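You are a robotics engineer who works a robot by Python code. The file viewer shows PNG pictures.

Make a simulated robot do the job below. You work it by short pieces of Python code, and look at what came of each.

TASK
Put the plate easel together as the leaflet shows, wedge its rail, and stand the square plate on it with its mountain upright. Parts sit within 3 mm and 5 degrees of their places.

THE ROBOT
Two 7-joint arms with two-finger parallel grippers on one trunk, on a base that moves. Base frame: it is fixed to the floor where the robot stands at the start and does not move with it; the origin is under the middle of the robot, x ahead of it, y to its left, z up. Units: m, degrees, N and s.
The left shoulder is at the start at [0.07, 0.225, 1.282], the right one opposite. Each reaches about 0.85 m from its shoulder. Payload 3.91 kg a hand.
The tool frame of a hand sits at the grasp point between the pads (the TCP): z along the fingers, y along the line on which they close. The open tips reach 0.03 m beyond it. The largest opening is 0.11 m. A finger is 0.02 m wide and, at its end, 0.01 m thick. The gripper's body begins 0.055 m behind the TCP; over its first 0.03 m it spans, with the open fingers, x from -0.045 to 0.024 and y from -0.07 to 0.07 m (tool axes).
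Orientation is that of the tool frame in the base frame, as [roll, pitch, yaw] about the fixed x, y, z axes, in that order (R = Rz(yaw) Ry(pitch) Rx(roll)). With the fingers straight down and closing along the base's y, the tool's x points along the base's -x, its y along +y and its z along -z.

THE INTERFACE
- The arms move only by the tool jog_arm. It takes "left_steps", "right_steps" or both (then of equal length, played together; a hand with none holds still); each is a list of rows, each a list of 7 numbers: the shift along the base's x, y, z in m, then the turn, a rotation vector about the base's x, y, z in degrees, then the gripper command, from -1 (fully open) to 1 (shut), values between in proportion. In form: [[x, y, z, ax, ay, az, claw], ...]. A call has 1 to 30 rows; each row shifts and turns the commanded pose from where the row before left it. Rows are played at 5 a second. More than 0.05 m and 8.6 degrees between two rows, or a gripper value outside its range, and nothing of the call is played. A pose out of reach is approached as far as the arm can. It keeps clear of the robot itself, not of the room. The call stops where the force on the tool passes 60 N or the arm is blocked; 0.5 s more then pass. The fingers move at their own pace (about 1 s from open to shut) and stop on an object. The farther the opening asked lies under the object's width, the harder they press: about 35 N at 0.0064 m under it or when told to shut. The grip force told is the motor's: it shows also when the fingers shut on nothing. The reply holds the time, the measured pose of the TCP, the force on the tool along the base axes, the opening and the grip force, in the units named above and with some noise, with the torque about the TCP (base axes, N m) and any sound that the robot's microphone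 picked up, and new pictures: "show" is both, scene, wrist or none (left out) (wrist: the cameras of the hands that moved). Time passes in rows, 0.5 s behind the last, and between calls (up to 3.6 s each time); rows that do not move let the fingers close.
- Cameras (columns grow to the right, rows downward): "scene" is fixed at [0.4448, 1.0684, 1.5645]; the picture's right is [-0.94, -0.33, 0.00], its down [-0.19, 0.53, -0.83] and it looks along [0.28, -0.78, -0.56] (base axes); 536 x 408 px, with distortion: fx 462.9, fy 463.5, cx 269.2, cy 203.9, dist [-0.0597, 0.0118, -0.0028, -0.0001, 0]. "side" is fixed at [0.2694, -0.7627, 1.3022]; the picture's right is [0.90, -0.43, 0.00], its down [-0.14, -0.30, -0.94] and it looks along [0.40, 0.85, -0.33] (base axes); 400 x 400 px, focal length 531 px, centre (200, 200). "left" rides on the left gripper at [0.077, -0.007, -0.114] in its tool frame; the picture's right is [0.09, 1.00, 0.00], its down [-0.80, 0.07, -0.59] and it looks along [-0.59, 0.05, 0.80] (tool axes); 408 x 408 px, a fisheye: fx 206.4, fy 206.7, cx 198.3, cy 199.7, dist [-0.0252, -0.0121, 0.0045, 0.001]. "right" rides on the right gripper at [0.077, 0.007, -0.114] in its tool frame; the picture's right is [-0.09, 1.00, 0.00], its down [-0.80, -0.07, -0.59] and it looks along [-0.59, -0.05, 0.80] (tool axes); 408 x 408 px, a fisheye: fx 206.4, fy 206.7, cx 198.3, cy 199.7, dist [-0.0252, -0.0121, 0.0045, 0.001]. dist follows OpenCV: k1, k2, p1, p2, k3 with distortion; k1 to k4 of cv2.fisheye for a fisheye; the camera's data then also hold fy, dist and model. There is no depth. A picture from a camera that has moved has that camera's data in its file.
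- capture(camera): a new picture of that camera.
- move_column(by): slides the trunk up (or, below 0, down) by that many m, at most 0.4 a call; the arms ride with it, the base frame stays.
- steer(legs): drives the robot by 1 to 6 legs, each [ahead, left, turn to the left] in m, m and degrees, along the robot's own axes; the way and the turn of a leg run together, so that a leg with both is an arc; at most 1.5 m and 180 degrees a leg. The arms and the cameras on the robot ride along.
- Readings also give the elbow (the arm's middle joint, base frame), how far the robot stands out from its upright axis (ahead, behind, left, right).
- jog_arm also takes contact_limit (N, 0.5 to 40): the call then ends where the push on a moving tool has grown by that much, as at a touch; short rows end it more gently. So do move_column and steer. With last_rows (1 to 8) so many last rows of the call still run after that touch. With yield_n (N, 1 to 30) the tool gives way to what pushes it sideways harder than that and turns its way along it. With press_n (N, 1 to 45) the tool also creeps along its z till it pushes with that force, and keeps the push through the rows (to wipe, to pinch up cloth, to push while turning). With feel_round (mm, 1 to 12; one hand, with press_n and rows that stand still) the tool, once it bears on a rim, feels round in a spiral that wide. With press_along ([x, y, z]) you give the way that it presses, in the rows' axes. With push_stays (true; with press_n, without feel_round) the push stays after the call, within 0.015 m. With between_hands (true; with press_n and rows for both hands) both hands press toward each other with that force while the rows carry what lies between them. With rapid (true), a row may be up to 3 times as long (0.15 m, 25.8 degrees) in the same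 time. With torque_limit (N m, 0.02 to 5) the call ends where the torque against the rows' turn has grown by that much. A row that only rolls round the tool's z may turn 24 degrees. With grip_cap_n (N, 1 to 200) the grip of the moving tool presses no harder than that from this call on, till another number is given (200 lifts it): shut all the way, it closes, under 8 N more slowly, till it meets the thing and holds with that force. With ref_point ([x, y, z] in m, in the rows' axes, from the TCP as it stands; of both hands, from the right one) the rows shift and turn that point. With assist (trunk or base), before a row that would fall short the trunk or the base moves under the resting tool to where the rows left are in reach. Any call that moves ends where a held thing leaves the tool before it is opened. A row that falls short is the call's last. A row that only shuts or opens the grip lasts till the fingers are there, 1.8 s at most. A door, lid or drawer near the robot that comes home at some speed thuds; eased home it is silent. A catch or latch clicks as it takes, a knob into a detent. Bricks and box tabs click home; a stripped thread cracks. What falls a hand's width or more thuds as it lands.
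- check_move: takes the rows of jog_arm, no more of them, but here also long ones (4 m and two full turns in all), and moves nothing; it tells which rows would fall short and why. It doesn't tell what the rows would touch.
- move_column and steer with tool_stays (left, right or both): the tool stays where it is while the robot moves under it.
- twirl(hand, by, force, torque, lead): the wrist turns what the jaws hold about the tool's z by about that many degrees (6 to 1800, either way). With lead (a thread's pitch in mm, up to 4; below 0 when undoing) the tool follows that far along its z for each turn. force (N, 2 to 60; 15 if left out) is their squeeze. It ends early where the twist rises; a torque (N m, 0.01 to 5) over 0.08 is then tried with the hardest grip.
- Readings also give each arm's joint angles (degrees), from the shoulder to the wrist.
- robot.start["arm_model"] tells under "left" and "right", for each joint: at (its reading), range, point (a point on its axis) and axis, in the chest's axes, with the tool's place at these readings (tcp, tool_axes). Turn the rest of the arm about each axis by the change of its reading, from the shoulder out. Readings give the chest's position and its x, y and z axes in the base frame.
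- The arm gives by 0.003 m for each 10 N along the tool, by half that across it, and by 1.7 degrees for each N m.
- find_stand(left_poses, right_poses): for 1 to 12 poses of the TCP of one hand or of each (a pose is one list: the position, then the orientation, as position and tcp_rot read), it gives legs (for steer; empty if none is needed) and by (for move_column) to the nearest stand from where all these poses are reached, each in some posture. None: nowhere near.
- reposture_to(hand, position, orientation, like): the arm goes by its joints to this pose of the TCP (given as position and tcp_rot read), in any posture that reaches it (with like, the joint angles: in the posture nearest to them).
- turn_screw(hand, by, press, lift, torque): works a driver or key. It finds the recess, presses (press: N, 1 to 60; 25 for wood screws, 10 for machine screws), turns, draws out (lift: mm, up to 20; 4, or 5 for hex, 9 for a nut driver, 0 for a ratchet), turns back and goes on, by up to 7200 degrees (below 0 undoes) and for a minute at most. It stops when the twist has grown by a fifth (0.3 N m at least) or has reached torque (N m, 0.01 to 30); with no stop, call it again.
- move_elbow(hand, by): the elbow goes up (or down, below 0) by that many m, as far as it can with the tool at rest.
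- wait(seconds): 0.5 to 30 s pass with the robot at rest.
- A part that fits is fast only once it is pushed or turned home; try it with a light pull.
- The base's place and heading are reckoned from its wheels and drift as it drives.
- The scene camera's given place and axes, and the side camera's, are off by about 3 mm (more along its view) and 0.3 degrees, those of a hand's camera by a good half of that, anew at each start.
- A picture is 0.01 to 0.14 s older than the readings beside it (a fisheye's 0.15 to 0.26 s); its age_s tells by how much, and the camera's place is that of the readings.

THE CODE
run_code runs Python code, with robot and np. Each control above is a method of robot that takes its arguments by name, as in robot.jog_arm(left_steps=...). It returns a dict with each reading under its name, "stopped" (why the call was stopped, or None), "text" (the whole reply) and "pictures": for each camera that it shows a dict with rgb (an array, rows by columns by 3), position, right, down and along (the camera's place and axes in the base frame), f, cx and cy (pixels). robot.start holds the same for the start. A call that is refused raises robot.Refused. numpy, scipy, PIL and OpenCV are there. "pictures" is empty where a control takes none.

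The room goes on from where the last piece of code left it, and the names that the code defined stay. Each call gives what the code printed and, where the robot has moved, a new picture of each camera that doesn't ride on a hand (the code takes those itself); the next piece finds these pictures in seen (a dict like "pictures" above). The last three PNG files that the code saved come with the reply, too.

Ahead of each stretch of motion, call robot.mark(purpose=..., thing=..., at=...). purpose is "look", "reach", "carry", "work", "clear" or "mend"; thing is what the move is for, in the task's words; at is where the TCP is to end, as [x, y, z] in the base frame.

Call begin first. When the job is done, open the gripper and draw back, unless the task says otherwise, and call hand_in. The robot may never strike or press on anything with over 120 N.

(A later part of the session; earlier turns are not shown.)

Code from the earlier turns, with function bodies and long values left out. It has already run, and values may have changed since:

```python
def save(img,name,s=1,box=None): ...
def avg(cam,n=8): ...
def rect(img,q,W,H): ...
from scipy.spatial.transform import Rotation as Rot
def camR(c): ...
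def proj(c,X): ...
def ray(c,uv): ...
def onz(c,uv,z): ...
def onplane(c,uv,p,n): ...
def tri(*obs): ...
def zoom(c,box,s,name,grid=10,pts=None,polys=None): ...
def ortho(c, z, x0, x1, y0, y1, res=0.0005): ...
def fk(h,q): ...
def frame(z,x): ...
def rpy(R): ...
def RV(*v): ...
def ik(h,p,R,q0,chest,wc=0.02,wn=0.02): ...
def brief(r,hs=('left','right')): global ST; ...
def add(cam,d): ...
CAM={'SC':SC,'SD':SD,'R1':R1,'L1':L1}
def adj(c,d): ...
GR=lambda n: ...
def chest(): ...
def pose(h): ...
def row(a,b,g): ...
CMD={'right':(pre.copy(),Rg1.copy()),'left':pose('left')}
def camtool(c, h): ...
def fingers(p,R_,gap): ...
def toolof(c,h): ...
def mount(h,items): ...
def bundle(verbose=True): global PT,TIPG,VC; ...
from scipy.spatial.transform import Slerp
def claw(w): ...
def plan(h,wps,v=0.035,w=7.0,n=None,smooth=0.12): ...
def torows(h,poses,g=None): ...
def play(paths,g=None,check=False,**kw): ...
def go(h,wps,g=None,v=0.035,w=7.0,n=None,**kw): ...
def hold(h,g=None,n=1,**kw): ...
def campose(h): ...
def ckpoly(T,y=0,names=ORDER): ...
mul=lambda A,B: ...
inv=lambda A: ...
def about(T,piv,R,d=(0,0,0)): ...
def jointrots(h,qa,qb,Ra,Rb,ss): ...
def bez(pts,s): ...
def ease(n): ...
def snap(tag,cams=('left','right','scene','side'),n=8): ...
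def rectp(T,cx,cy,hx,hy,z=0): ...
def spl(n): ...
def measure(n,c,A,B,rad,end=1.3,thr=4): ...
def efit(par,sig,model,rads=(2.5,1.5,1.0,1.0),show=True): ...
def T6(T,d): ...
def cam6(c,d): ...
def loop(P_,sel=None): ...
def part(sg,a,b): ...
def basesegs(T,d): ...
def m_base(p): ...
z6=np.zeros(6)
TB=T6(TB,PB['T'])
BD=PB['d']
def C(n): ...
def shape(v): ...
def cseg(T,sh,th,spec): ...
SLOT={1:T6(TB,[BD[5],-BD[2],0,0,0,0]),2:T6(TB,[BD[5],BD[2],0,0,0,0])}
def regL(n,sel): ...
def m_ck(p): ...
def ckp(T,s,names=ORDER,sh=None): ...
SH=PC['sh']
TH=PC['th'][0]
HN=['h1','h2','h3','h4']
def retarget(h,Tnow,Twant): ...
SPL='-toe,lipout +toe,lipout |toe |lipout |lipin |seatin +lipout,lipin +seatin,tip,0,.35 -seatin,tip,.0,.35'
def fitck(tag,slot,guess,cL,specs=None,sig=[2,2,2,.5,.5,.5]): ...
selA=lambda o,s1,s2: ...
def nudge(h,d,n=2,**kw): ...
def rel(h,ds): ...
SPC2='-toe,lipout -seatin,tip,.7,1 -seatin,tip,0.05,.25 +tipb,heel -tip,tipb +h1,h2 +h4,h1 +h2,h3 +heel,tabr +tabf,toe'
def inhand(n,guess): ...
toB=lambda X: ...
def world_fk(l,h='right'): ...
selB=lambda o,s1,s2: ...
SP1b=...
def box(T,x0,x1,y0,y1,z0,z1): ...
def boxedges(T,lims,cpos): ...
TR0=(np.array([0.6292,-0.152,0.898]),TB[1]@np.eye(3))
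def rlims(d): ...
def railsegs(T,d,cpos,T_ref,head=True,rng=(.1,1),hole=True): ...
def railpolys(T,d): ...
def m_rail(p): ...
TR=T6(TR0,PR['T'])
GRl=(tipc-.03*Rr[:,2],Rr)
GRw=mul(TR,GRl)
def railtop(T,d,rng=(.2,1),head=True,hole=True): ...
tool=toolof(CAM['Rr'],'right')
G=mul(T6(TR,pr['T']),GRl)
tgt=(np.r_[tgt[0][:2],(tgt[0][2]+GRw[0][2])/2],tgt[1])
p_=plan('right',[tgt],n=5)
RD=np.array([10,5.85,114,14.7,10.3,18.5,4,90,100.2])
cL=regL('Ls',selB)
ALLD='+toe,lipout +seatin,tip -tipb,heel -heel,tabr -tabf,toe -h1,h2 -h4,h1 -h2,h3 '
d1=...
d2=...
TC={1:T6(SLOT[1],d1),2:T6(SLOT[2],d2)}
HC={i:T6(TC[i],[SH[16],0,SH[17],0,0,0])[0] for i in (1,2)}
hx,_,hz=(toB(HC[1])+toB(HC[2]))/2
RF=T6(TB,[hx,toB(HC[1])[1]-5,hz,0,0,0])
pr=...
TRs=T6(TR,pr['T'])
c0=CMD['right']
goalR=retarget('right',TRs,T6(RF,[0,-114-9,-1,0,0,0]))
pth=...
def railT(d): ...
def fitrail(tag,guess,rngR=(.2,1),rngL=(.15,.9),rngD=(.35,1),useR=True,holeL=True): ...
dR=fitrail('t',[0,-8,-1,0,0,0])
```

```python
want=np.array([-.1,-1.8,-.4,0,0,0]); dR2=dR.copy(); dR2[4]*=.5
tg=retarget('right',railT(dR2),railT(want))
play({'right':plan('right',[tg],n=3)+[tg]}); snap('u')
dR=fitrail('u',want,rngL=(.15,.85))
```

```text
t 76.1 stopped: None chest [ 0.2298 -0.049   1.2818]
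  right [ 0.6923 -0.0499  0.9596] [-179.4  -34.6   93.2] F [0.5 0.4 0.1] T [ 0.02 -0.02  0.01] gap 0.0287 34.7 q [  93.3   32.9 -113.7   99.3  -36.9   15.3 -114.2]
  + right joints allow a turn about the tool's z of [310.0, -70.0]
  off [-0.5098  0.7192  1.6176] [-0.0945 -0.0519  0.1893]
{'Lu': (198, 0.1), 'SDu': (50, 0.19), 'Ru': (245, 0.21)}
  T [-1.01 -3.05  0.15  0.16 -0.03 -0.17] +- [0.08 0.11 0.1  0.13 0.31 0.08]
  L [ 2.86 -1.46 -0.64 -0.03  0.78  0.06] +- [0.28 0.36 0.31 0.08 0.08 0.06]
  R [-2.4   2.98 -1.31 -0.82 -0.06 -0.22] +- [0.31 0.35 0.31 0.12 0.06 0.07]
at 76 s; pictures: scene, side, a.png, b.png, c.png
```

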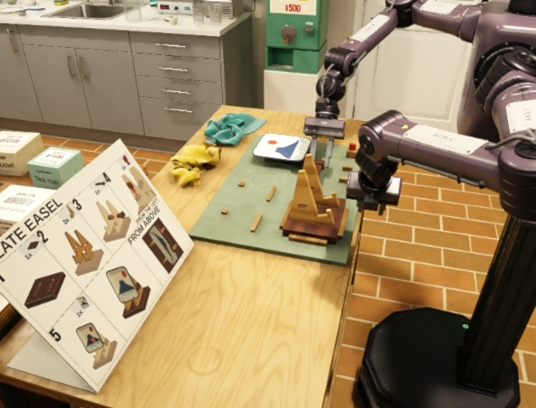

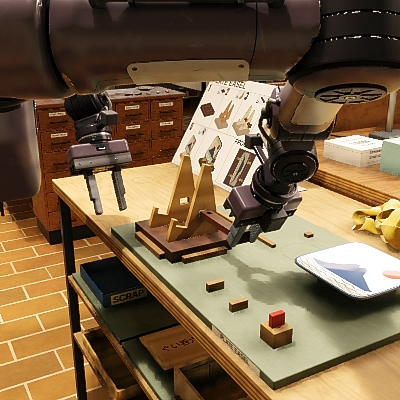

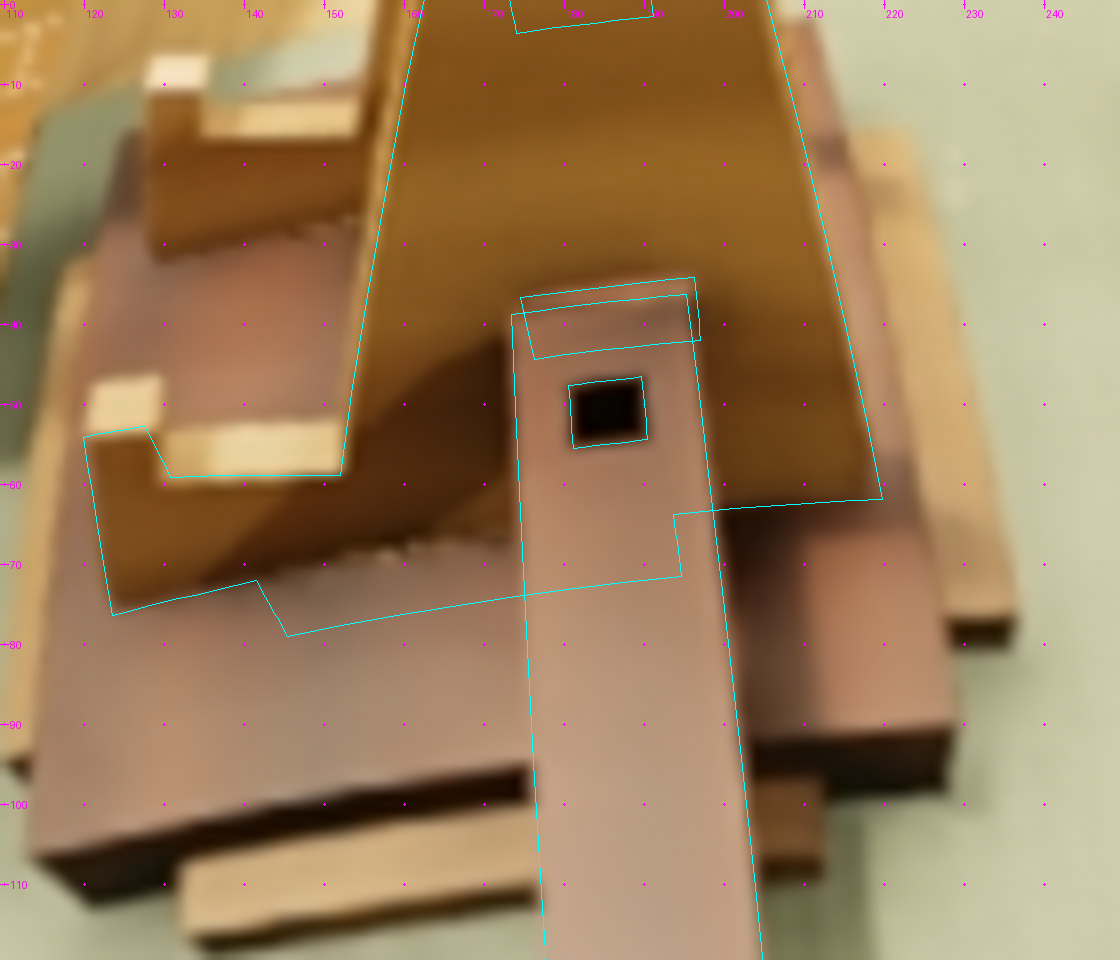

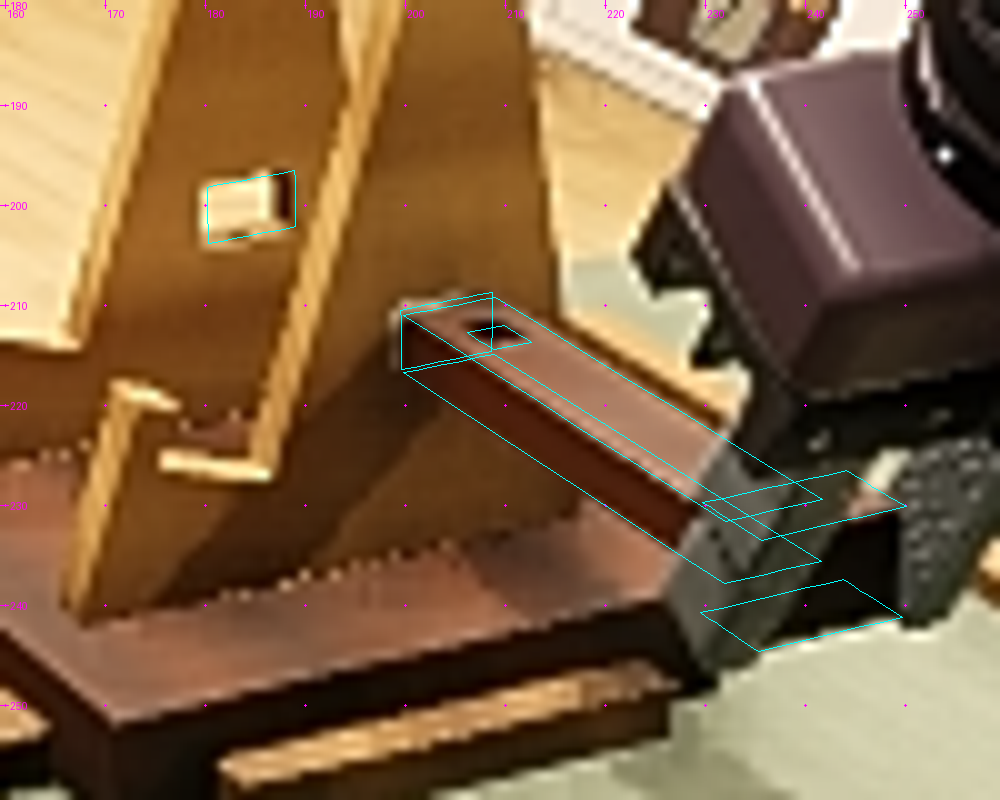

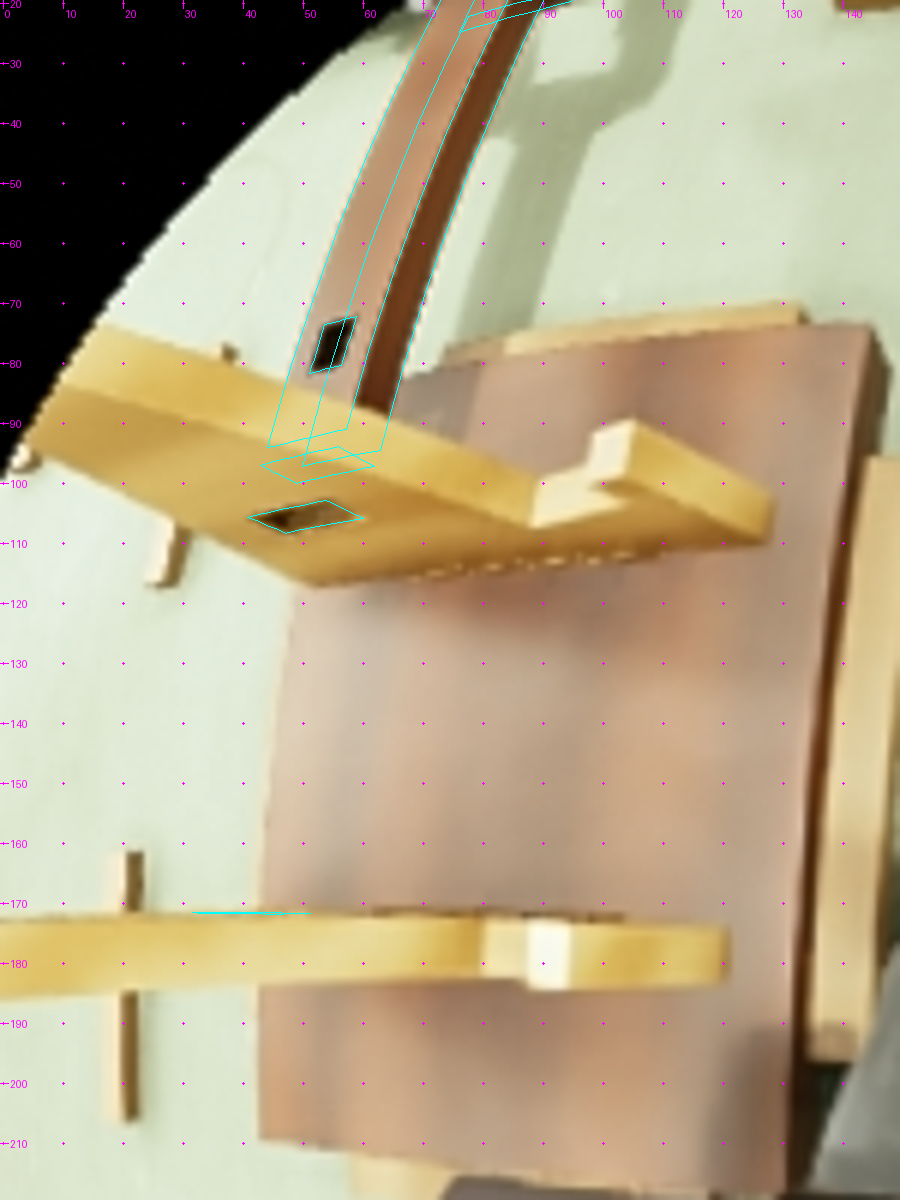

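```python
c0=CMD['right']; yp=pose('right')[0]
robot.mark(purpose='work',thing='rail',at=list(c0[0]+TB[1]@[0,.117,0]))
path=rel('right',[[.8,.4,-.4],[.8,1.2,-.4]]+[[.8,y,-.4] for y in (2.2,3.3,4.5,6,8,11,15,20,25,30,35,40,45,50,55,60,65,70,74,77,78,78)])
r=play({'right':path},contact_limit=4); snap('v')
adv=(TB[1].T@(pose('right')[0]-yp))[1]*1000-3; print(adv)
save(CAM['Rv']['rgb'],'r.png',2.5); zoom(C('SDv'),(160,170,280,270),9,'b.png'); zoom(C('Lv'),(0,20,150,220),6,'c.png')
```

```text
t 79.3 stopped: stopped in row 13 (right hand): the force on the tool changed by as much as was asked; the commanded pose now lies on the row's line, as far along as the tool got chest [ 0.2297 -0.049   1.2818]
  right [ 0.6901 -0.0235  0.959 ] [-179.4  -34.9   93.3] F [ 1.  -1.5  0.9] T [ 0.12 -0.01 -0.08] gap 0.0287 35.1 q [  92.1   29.3 -112.4   97.9  -36.7   13.8 -112.2]
  + right joints allow a turn about the tool's z of [310.0, -80.0]
  + stopped in row 13 (right hand) the force on the tool changed by as much as was asked; the commanded pose now lies on the row's line, as far along as the tool got
23.48724091271098
at 79 s; pictures: scene, side, r.png, b.png, c.png
```

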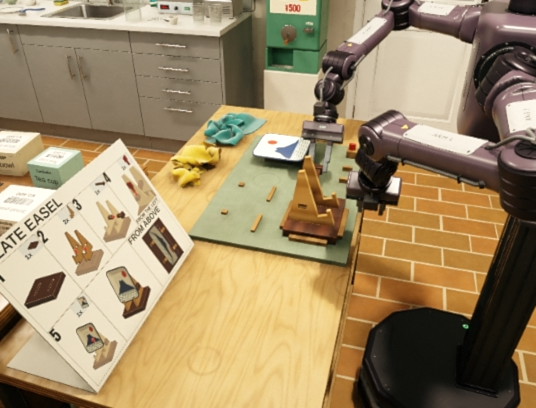

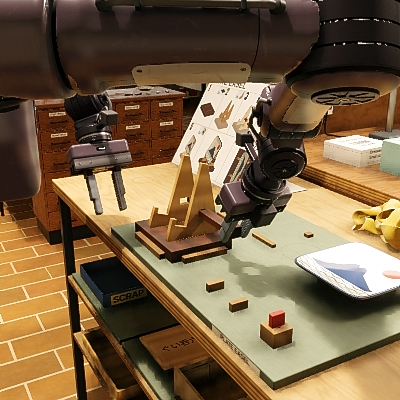

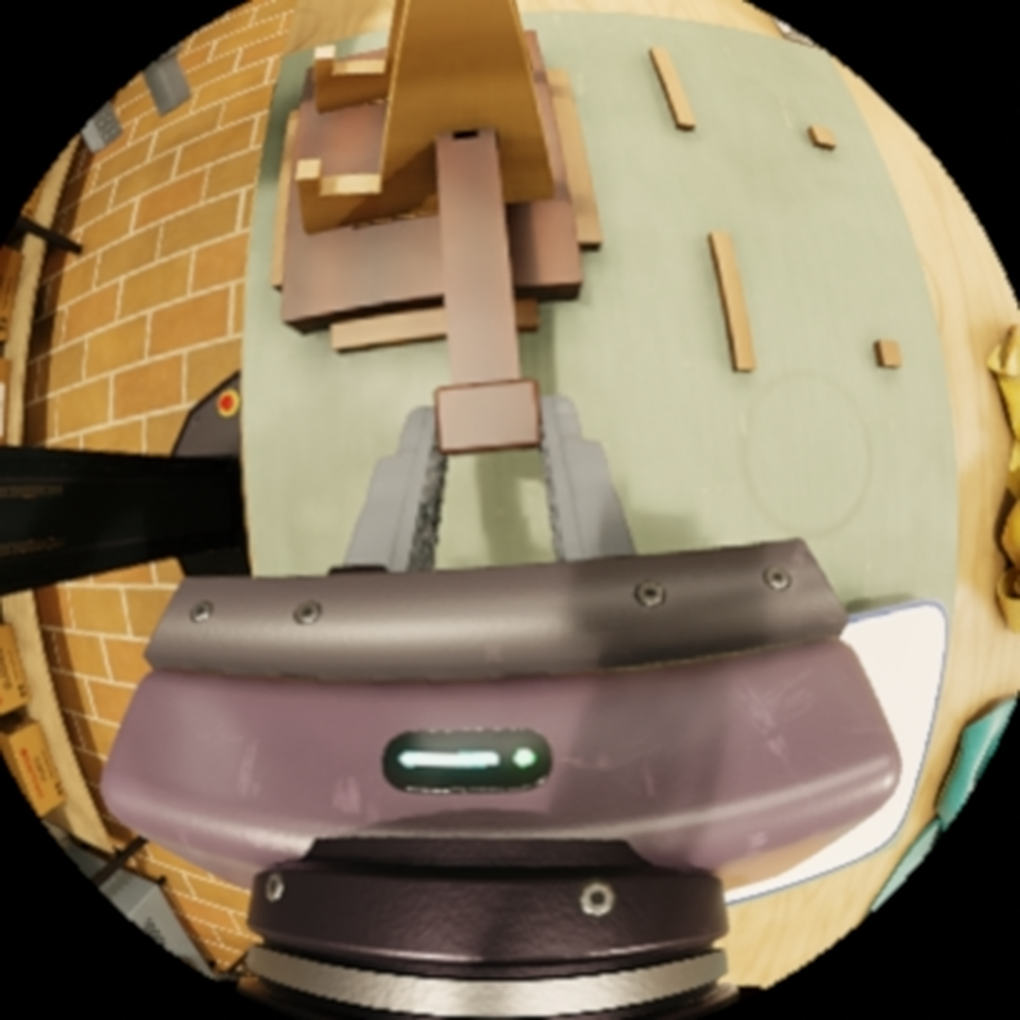

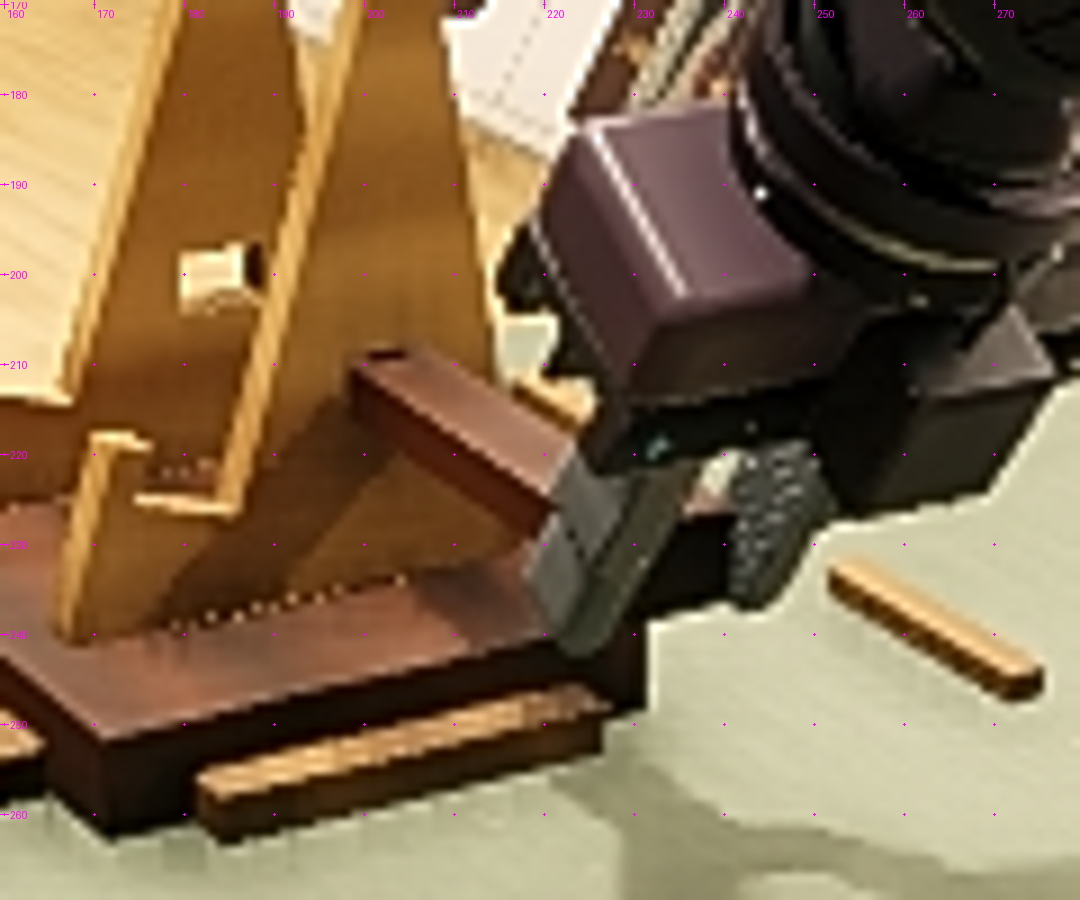

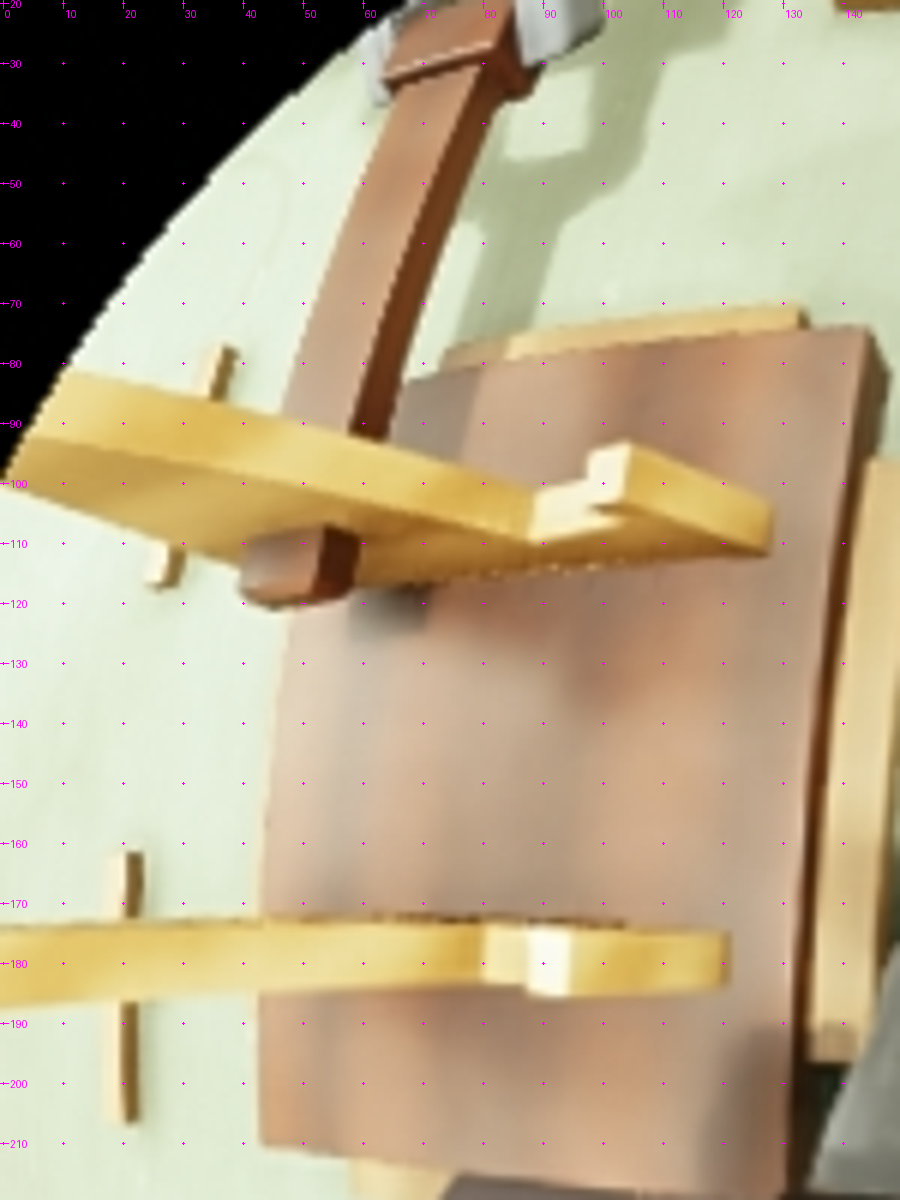

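```python
CMD['right']=(c0[0]+TB[1]@np.array([.8,adv+3,-.4])/1000,c0[1]); c1=CMD['right']
rem=76-adv
path=rel('right',[[.5,1,.6]]+[[.5,y,.6] for y in list(np.linspace(4,rem-2,11))+[rem,rem]])
r=play({'right':path},contact_limit=6); snap('w')
adv=(TB[1].T@(pose('right')[0]-yp))[1]*1000-3; print(adv)
zoom(C('SCw'),(270,135,360,250),9,'a.png'); zoom(C('SDw'),(150,170,270,270),9,'b.png'); zoom(C('Lw'),(0,20,150,220),6,'c.png')
```

```text
t 80.6 stopped: stopped in row 4 (right hand): the force on the tool changed by as much as was asked; the commanded pose now lies on the row's line, as far along as the tool got chest [ 0.2297 -0.049   1.2818]
  right [ 0.6885 -0.021   0.9585] [-179.5  -34.6   93.2] F [ 0.2 -0.1 -1.7] T [-0.04 -0.05 -0.05] gap 0.0287 35.2 q [  92.2   28.8 -112.2   97.6  -37.    13.7 -111.9]
  + right joints allow a turn about the tool's z of [310.0, -80.0]
  + stopped in row 4 (right hand) the force on the tool changed by as much as was asked; the commanded pose now lies on the row's line, as far along as the tool got
26.093135130557396
at 81 s; pictures: scene, side, a.png, b.png, c.png
```

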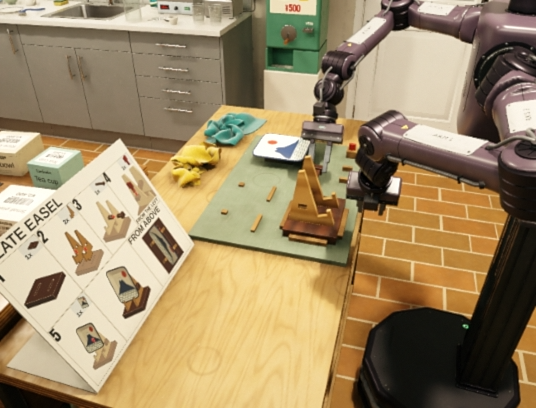

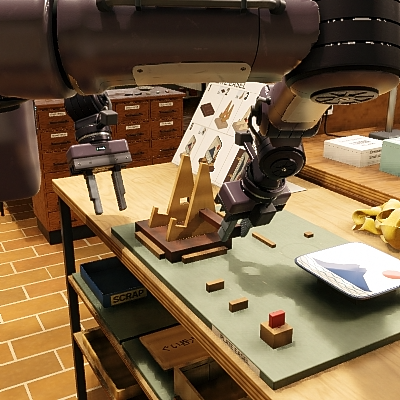

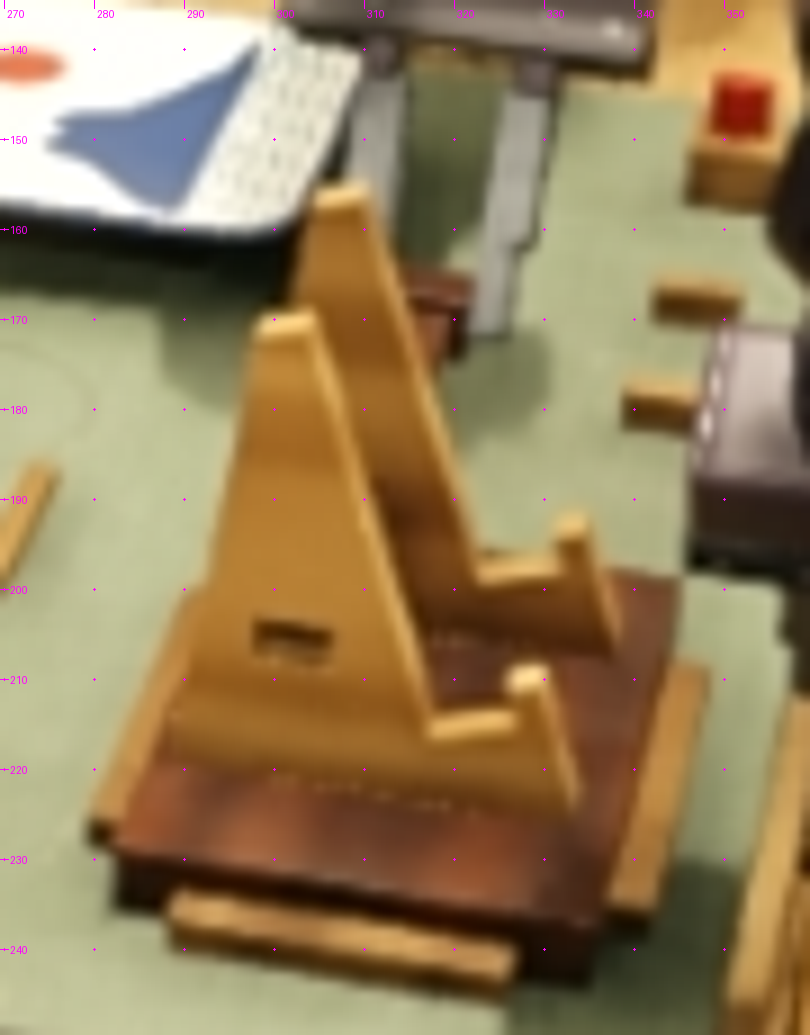

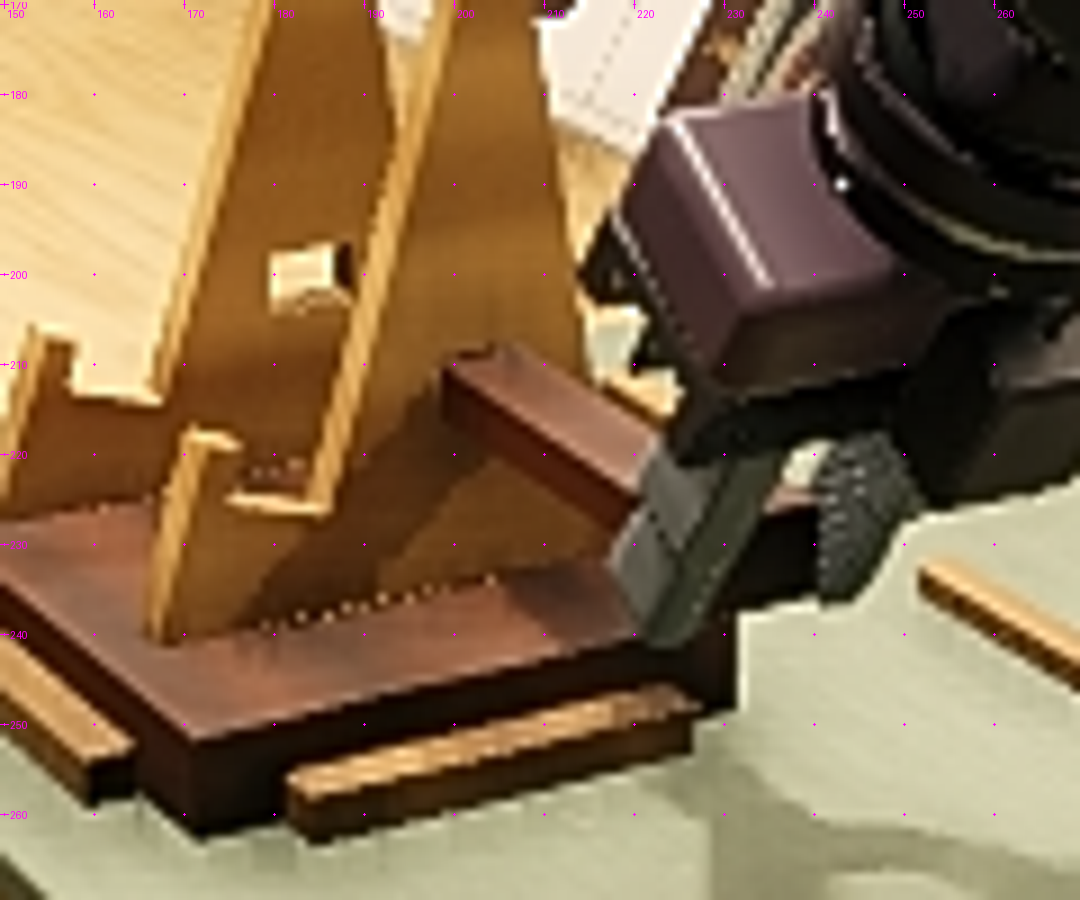

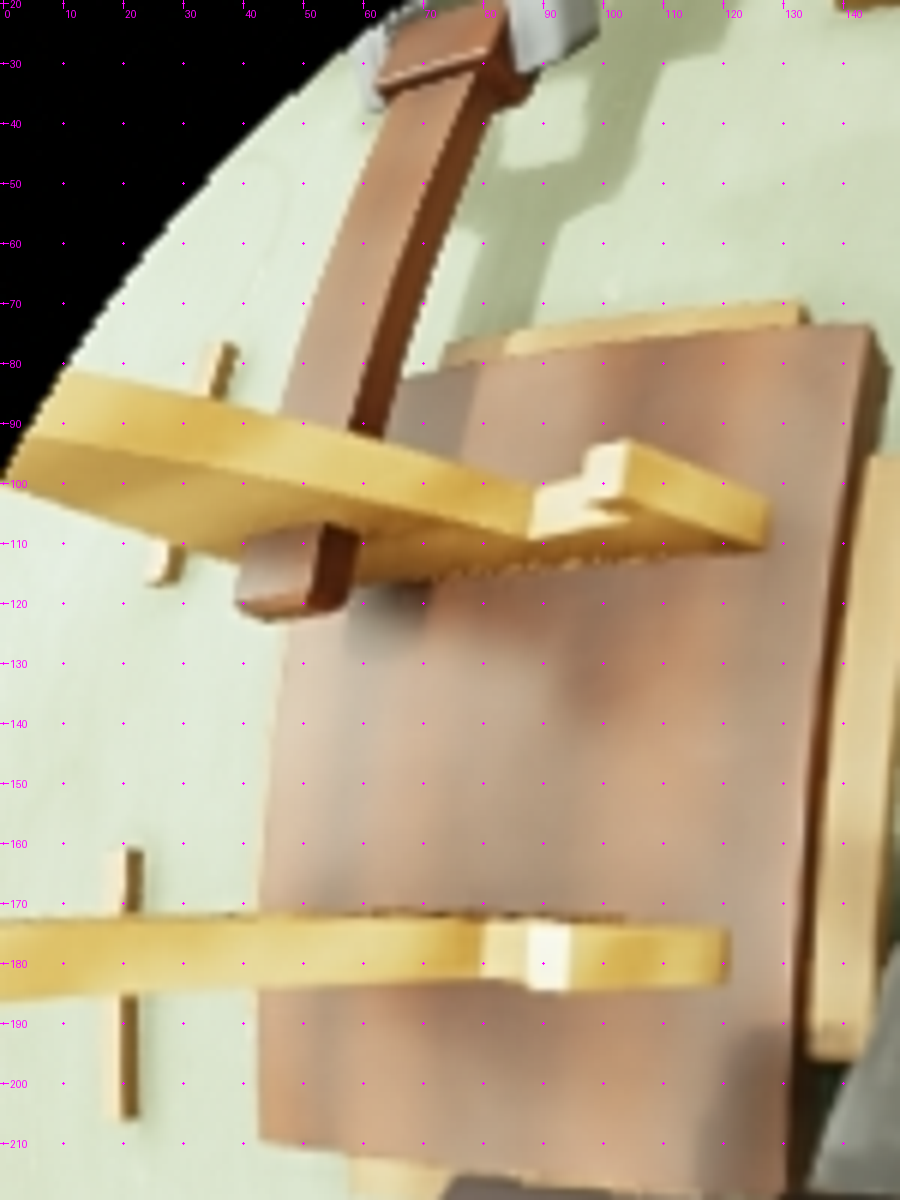

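```python
CMD['right']=(c0[0]+TB[1]@np.array([1.3,adv+3,.2])/1000,c0[1]); c1=CMD['right']
rem=76-adv
path=rel('right',[[.6,-.3,-.1],[.6,0,-.1],[.6,1,-.1],[.6,2.5,-.1]]+[[.6,y,-.1] for y in list(np.linspace(5,rem-2,10))+[rem,rem]])
r=play({'right':path},contact_limit=7); snap('x')
adv=(TB[1].T@(pose('right')[0]-yp))[1]*1000-3; print(adv)
zoom(C('SDx'),(150,170,270,270),9,'b.png'); zoom(C('Lx'),(0,20,150,220),6,'c.png')
```

```text
t 82.9 stopped: stopped in row 9 (right hand): the force on the tool changed by as much as was asked; the commanded pose now lies on the row's line, as far along as the tool got chest [ 0.2292 -0.0481  1.2807]
  right [ 0.6895 -0.004   0.9598] [-179.4  -34.8   93.3] F [-0.7  0.9  0.7] T [ 0.09 -0.02 -0.01] gap 0.0287 35.1 q [  91.5   26.4 -111.5   96.3  -37.    13.2 -110.9]
  + right joints allow a turn about the tool's z of [310.0, -80.0]
  + stopped in row 9 (right hand) the force on the tool changed by as much as was asked; the commanded pose now lies on the row's line, as far along as the tool got
42.98322149864085
at 83 s; pictures: scene, side, b.png, c.png
```

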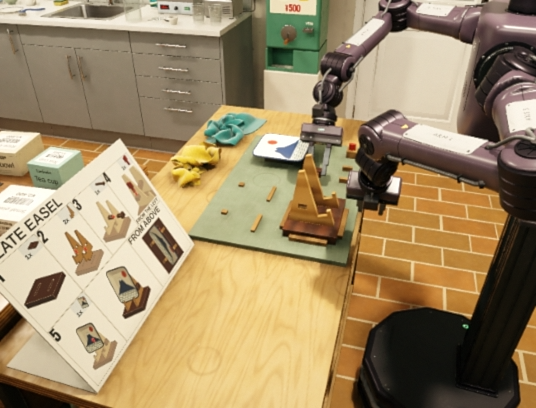

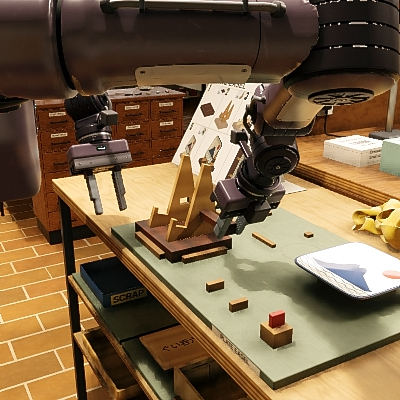

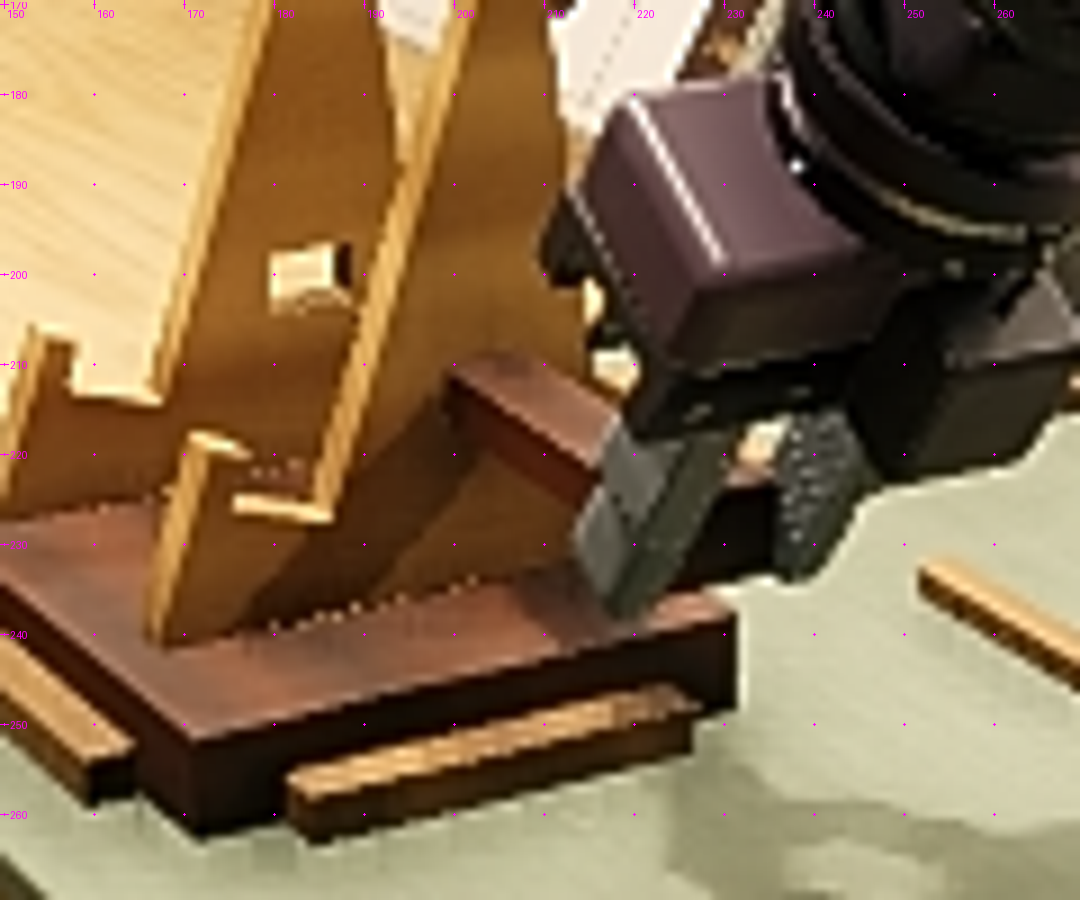

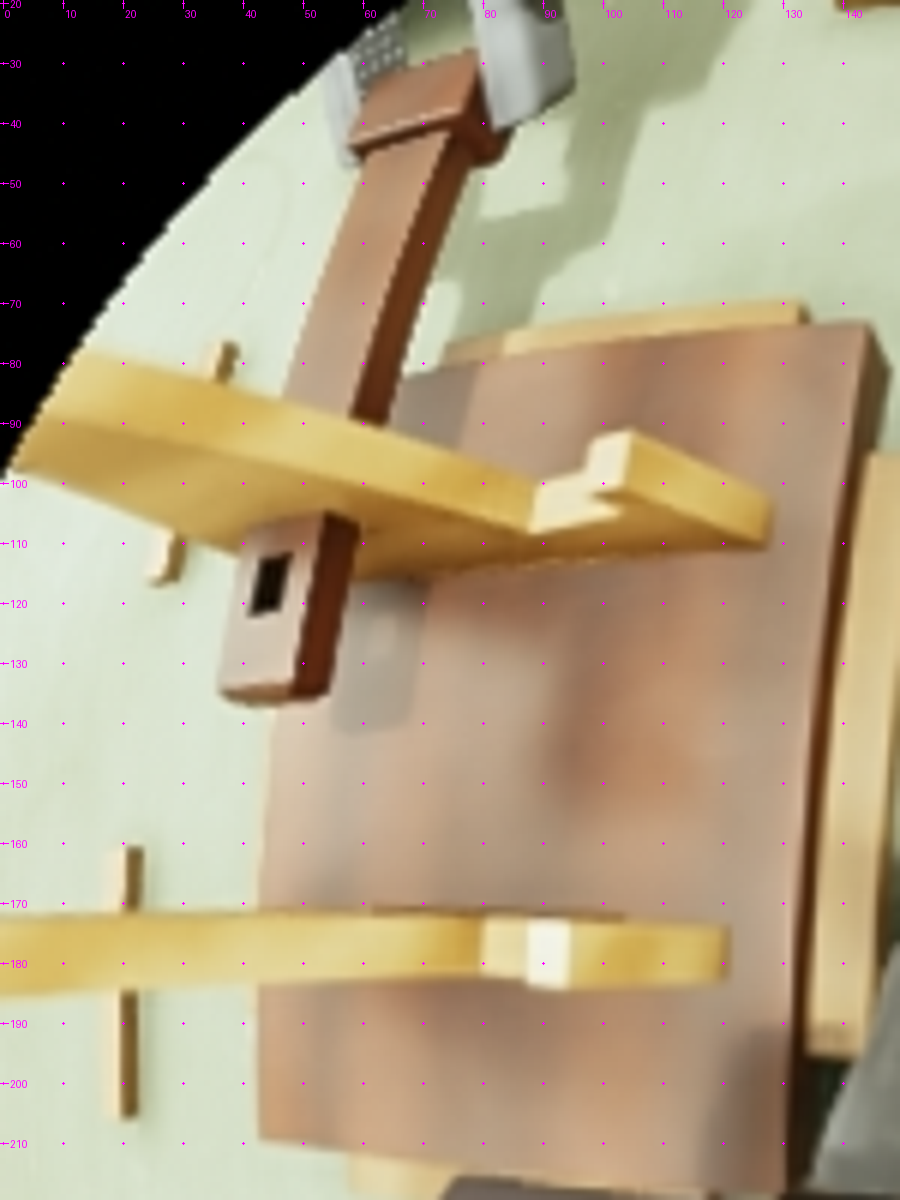

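```python
def fitall(tag,guess,g1,g2=None,show=True):
    o_,s1,s2=basesegs(TB,BD); adv=guess[1]; g2=d2 if g2 is None else g2
    f=lambda y:(114-adv+y)/114      # fraction along the shank at distance y past the near face
    def m(p):
        T=railT(p['T']); out={}; T1=T6(SLOT[1],p['c1']); T2=T6(SLOT[2],p['c2'])
        c=cam6(C('L'+tag),p['L'])
        sg=selB(o_,s1,s2)[:2]+selB(o_,s1,s2)[3:]+cseg(T1,SH,TH,'-toe,lipout +toe,lipout |toe |lipout |lipin -seatin,tip,0,.45')+cseg(T2,SH,TH,SPL)
        if f(-14)>.2: sg+=railsegs(T,RD,c['position'],railT(guess),False,(.08,f(-14)),False)
        sg+=railsegs(T,RD,c['position'],railT(guess),False,(f(16),1 if adv<78 else f(77)),36<adv<92)
        out['L'+tag]=(c,sg)
        sd=cseg(T1,SH,TH,'+toe,lipout +seatin,tip,0,.6')+cseg(T2,SH,TH,'+toe,lipout +seatin,tip')
        if f(-3)>.45: sd+=railsegs(T,RD,C('SD')['position'],railT(guess),False,(.35,f(-3)),False)
        out['SD'+tag]=(C('SD'+tag),sd)
        rs=loop(railpolys(T,RD)[2])+cseg(T1,SH,TH,'-tipb,heel,.4,1 -seatin,tip,0,.55 -seatout,seatin -toe,lipout')+[part(o_[0],0,.4),part(o_[1],0,.4),part(o_[3],.4,1)]
        if f(-3)>.15: rs+=railtop(T,RD,(.05,f(-3)),False,False)
        out['R'+tag]=(cam6(C('R'+tag),p['R']),rs)
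        return out
    hs2=[1.5]*3+[.3]*3; cs=[.5,.7,.5,2.5,.3,.7]
    p=efit(dict(T=guess,c1=g1,c2=g2,L=[2.5,-1.3,-1,.1,.6,.08],R=[-2,2,-.7,-.7,0,-.2]),dict(T=[1,2,1,.7,.5,.7],c1=cs,c2=cs,L=hs2,R=hs2),m,rads=(3,2,1.5,1,1)); T=railT(p['T'])
    pl=railpolys(T,RD)+[ckp(T6(SLOT[1],p['c1']),-1),ckp(T6(SLOT[2],p['c2']),1)]
    if show: zoom(cam6(C('R'+tag),p['R']),(90,0,270,200),6,'a.png',polys=pl); zoom(C('SD'+tag),(140,160,260,260),9,'b.png',polys=pl[:5]); zoom(cam6(C('L'+tag),p['L']),(0,20,150,225),6,'c.png',polys=pl)
    return p
pw=fitall('w',[0,26,0,.3,0,0],[.2,.3,1,-3,0,0],show=False)
px_=fitall('x',[0,43,0,.3,0,0],[.2,.3,1,-2,0,0])
```

```text
{'Lw': (265, 0.11), 'SDw': (82, 0.2), 'Rw': (178, 0.2)}
  T [-1.33 26.68  0.96  1.79 -0.54  0.88] +- [0.15 0.14 0.18 0.16 0.31 0.11]
  c1 [ 0.21  0.4   1.31 -3.46  0.04  0.24] +- [0.09 0.21 0.16 0.24 0.11 0.19]
  c2 [-0.2   0.1   1.51 -0.47 -0.07 -0.  ] +- [0.13 0.18 0.24 0.21 0.13 0.16]
  L [ 3.49 -1.36  0.38 -0.19  1.06 -0.01] +- [0.36 0.59 0.36 0.11 0.1  0.09]
  R [-1.2   0.   -3.27  0.03 -0.28  0.32] +- [0.43 0.44 0.34 0.15 0.1  0.11]
{'Lx': (306, 0.1), 'SDx': (68, 0.19), 'Rx': (175, 0.2)}
  T [-1.19 42.59  0.98  2.13 -0.53  0.87] +- [0.16 0.14 0.19 0.14 0.28 0.11]
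  c1 [ 0.1  -0.21  0.39 -1.58  0.14  0.24] +- [0.08 0.21 0.16 0.25 0.11 0.2 ]
  c2 [-0.4  -0.61  1.57 -0.39 -0.24 -0.39] +- [0.14 0.19 0.25 0.22 0.13 0.16]
  L [ 4.33 -2.25  0.48  0.31  1.02  0.28] +- [0.36 0.58 0.35 0.12 0.1  0.09]
  R [-1.09  0.49 -3.24  0.04 -0.03  0.17] +- [0.4  0.47 0.32 0.16 0.1  0.1 ]
at 83 s; pictures: a.png, b.png, c.png
```

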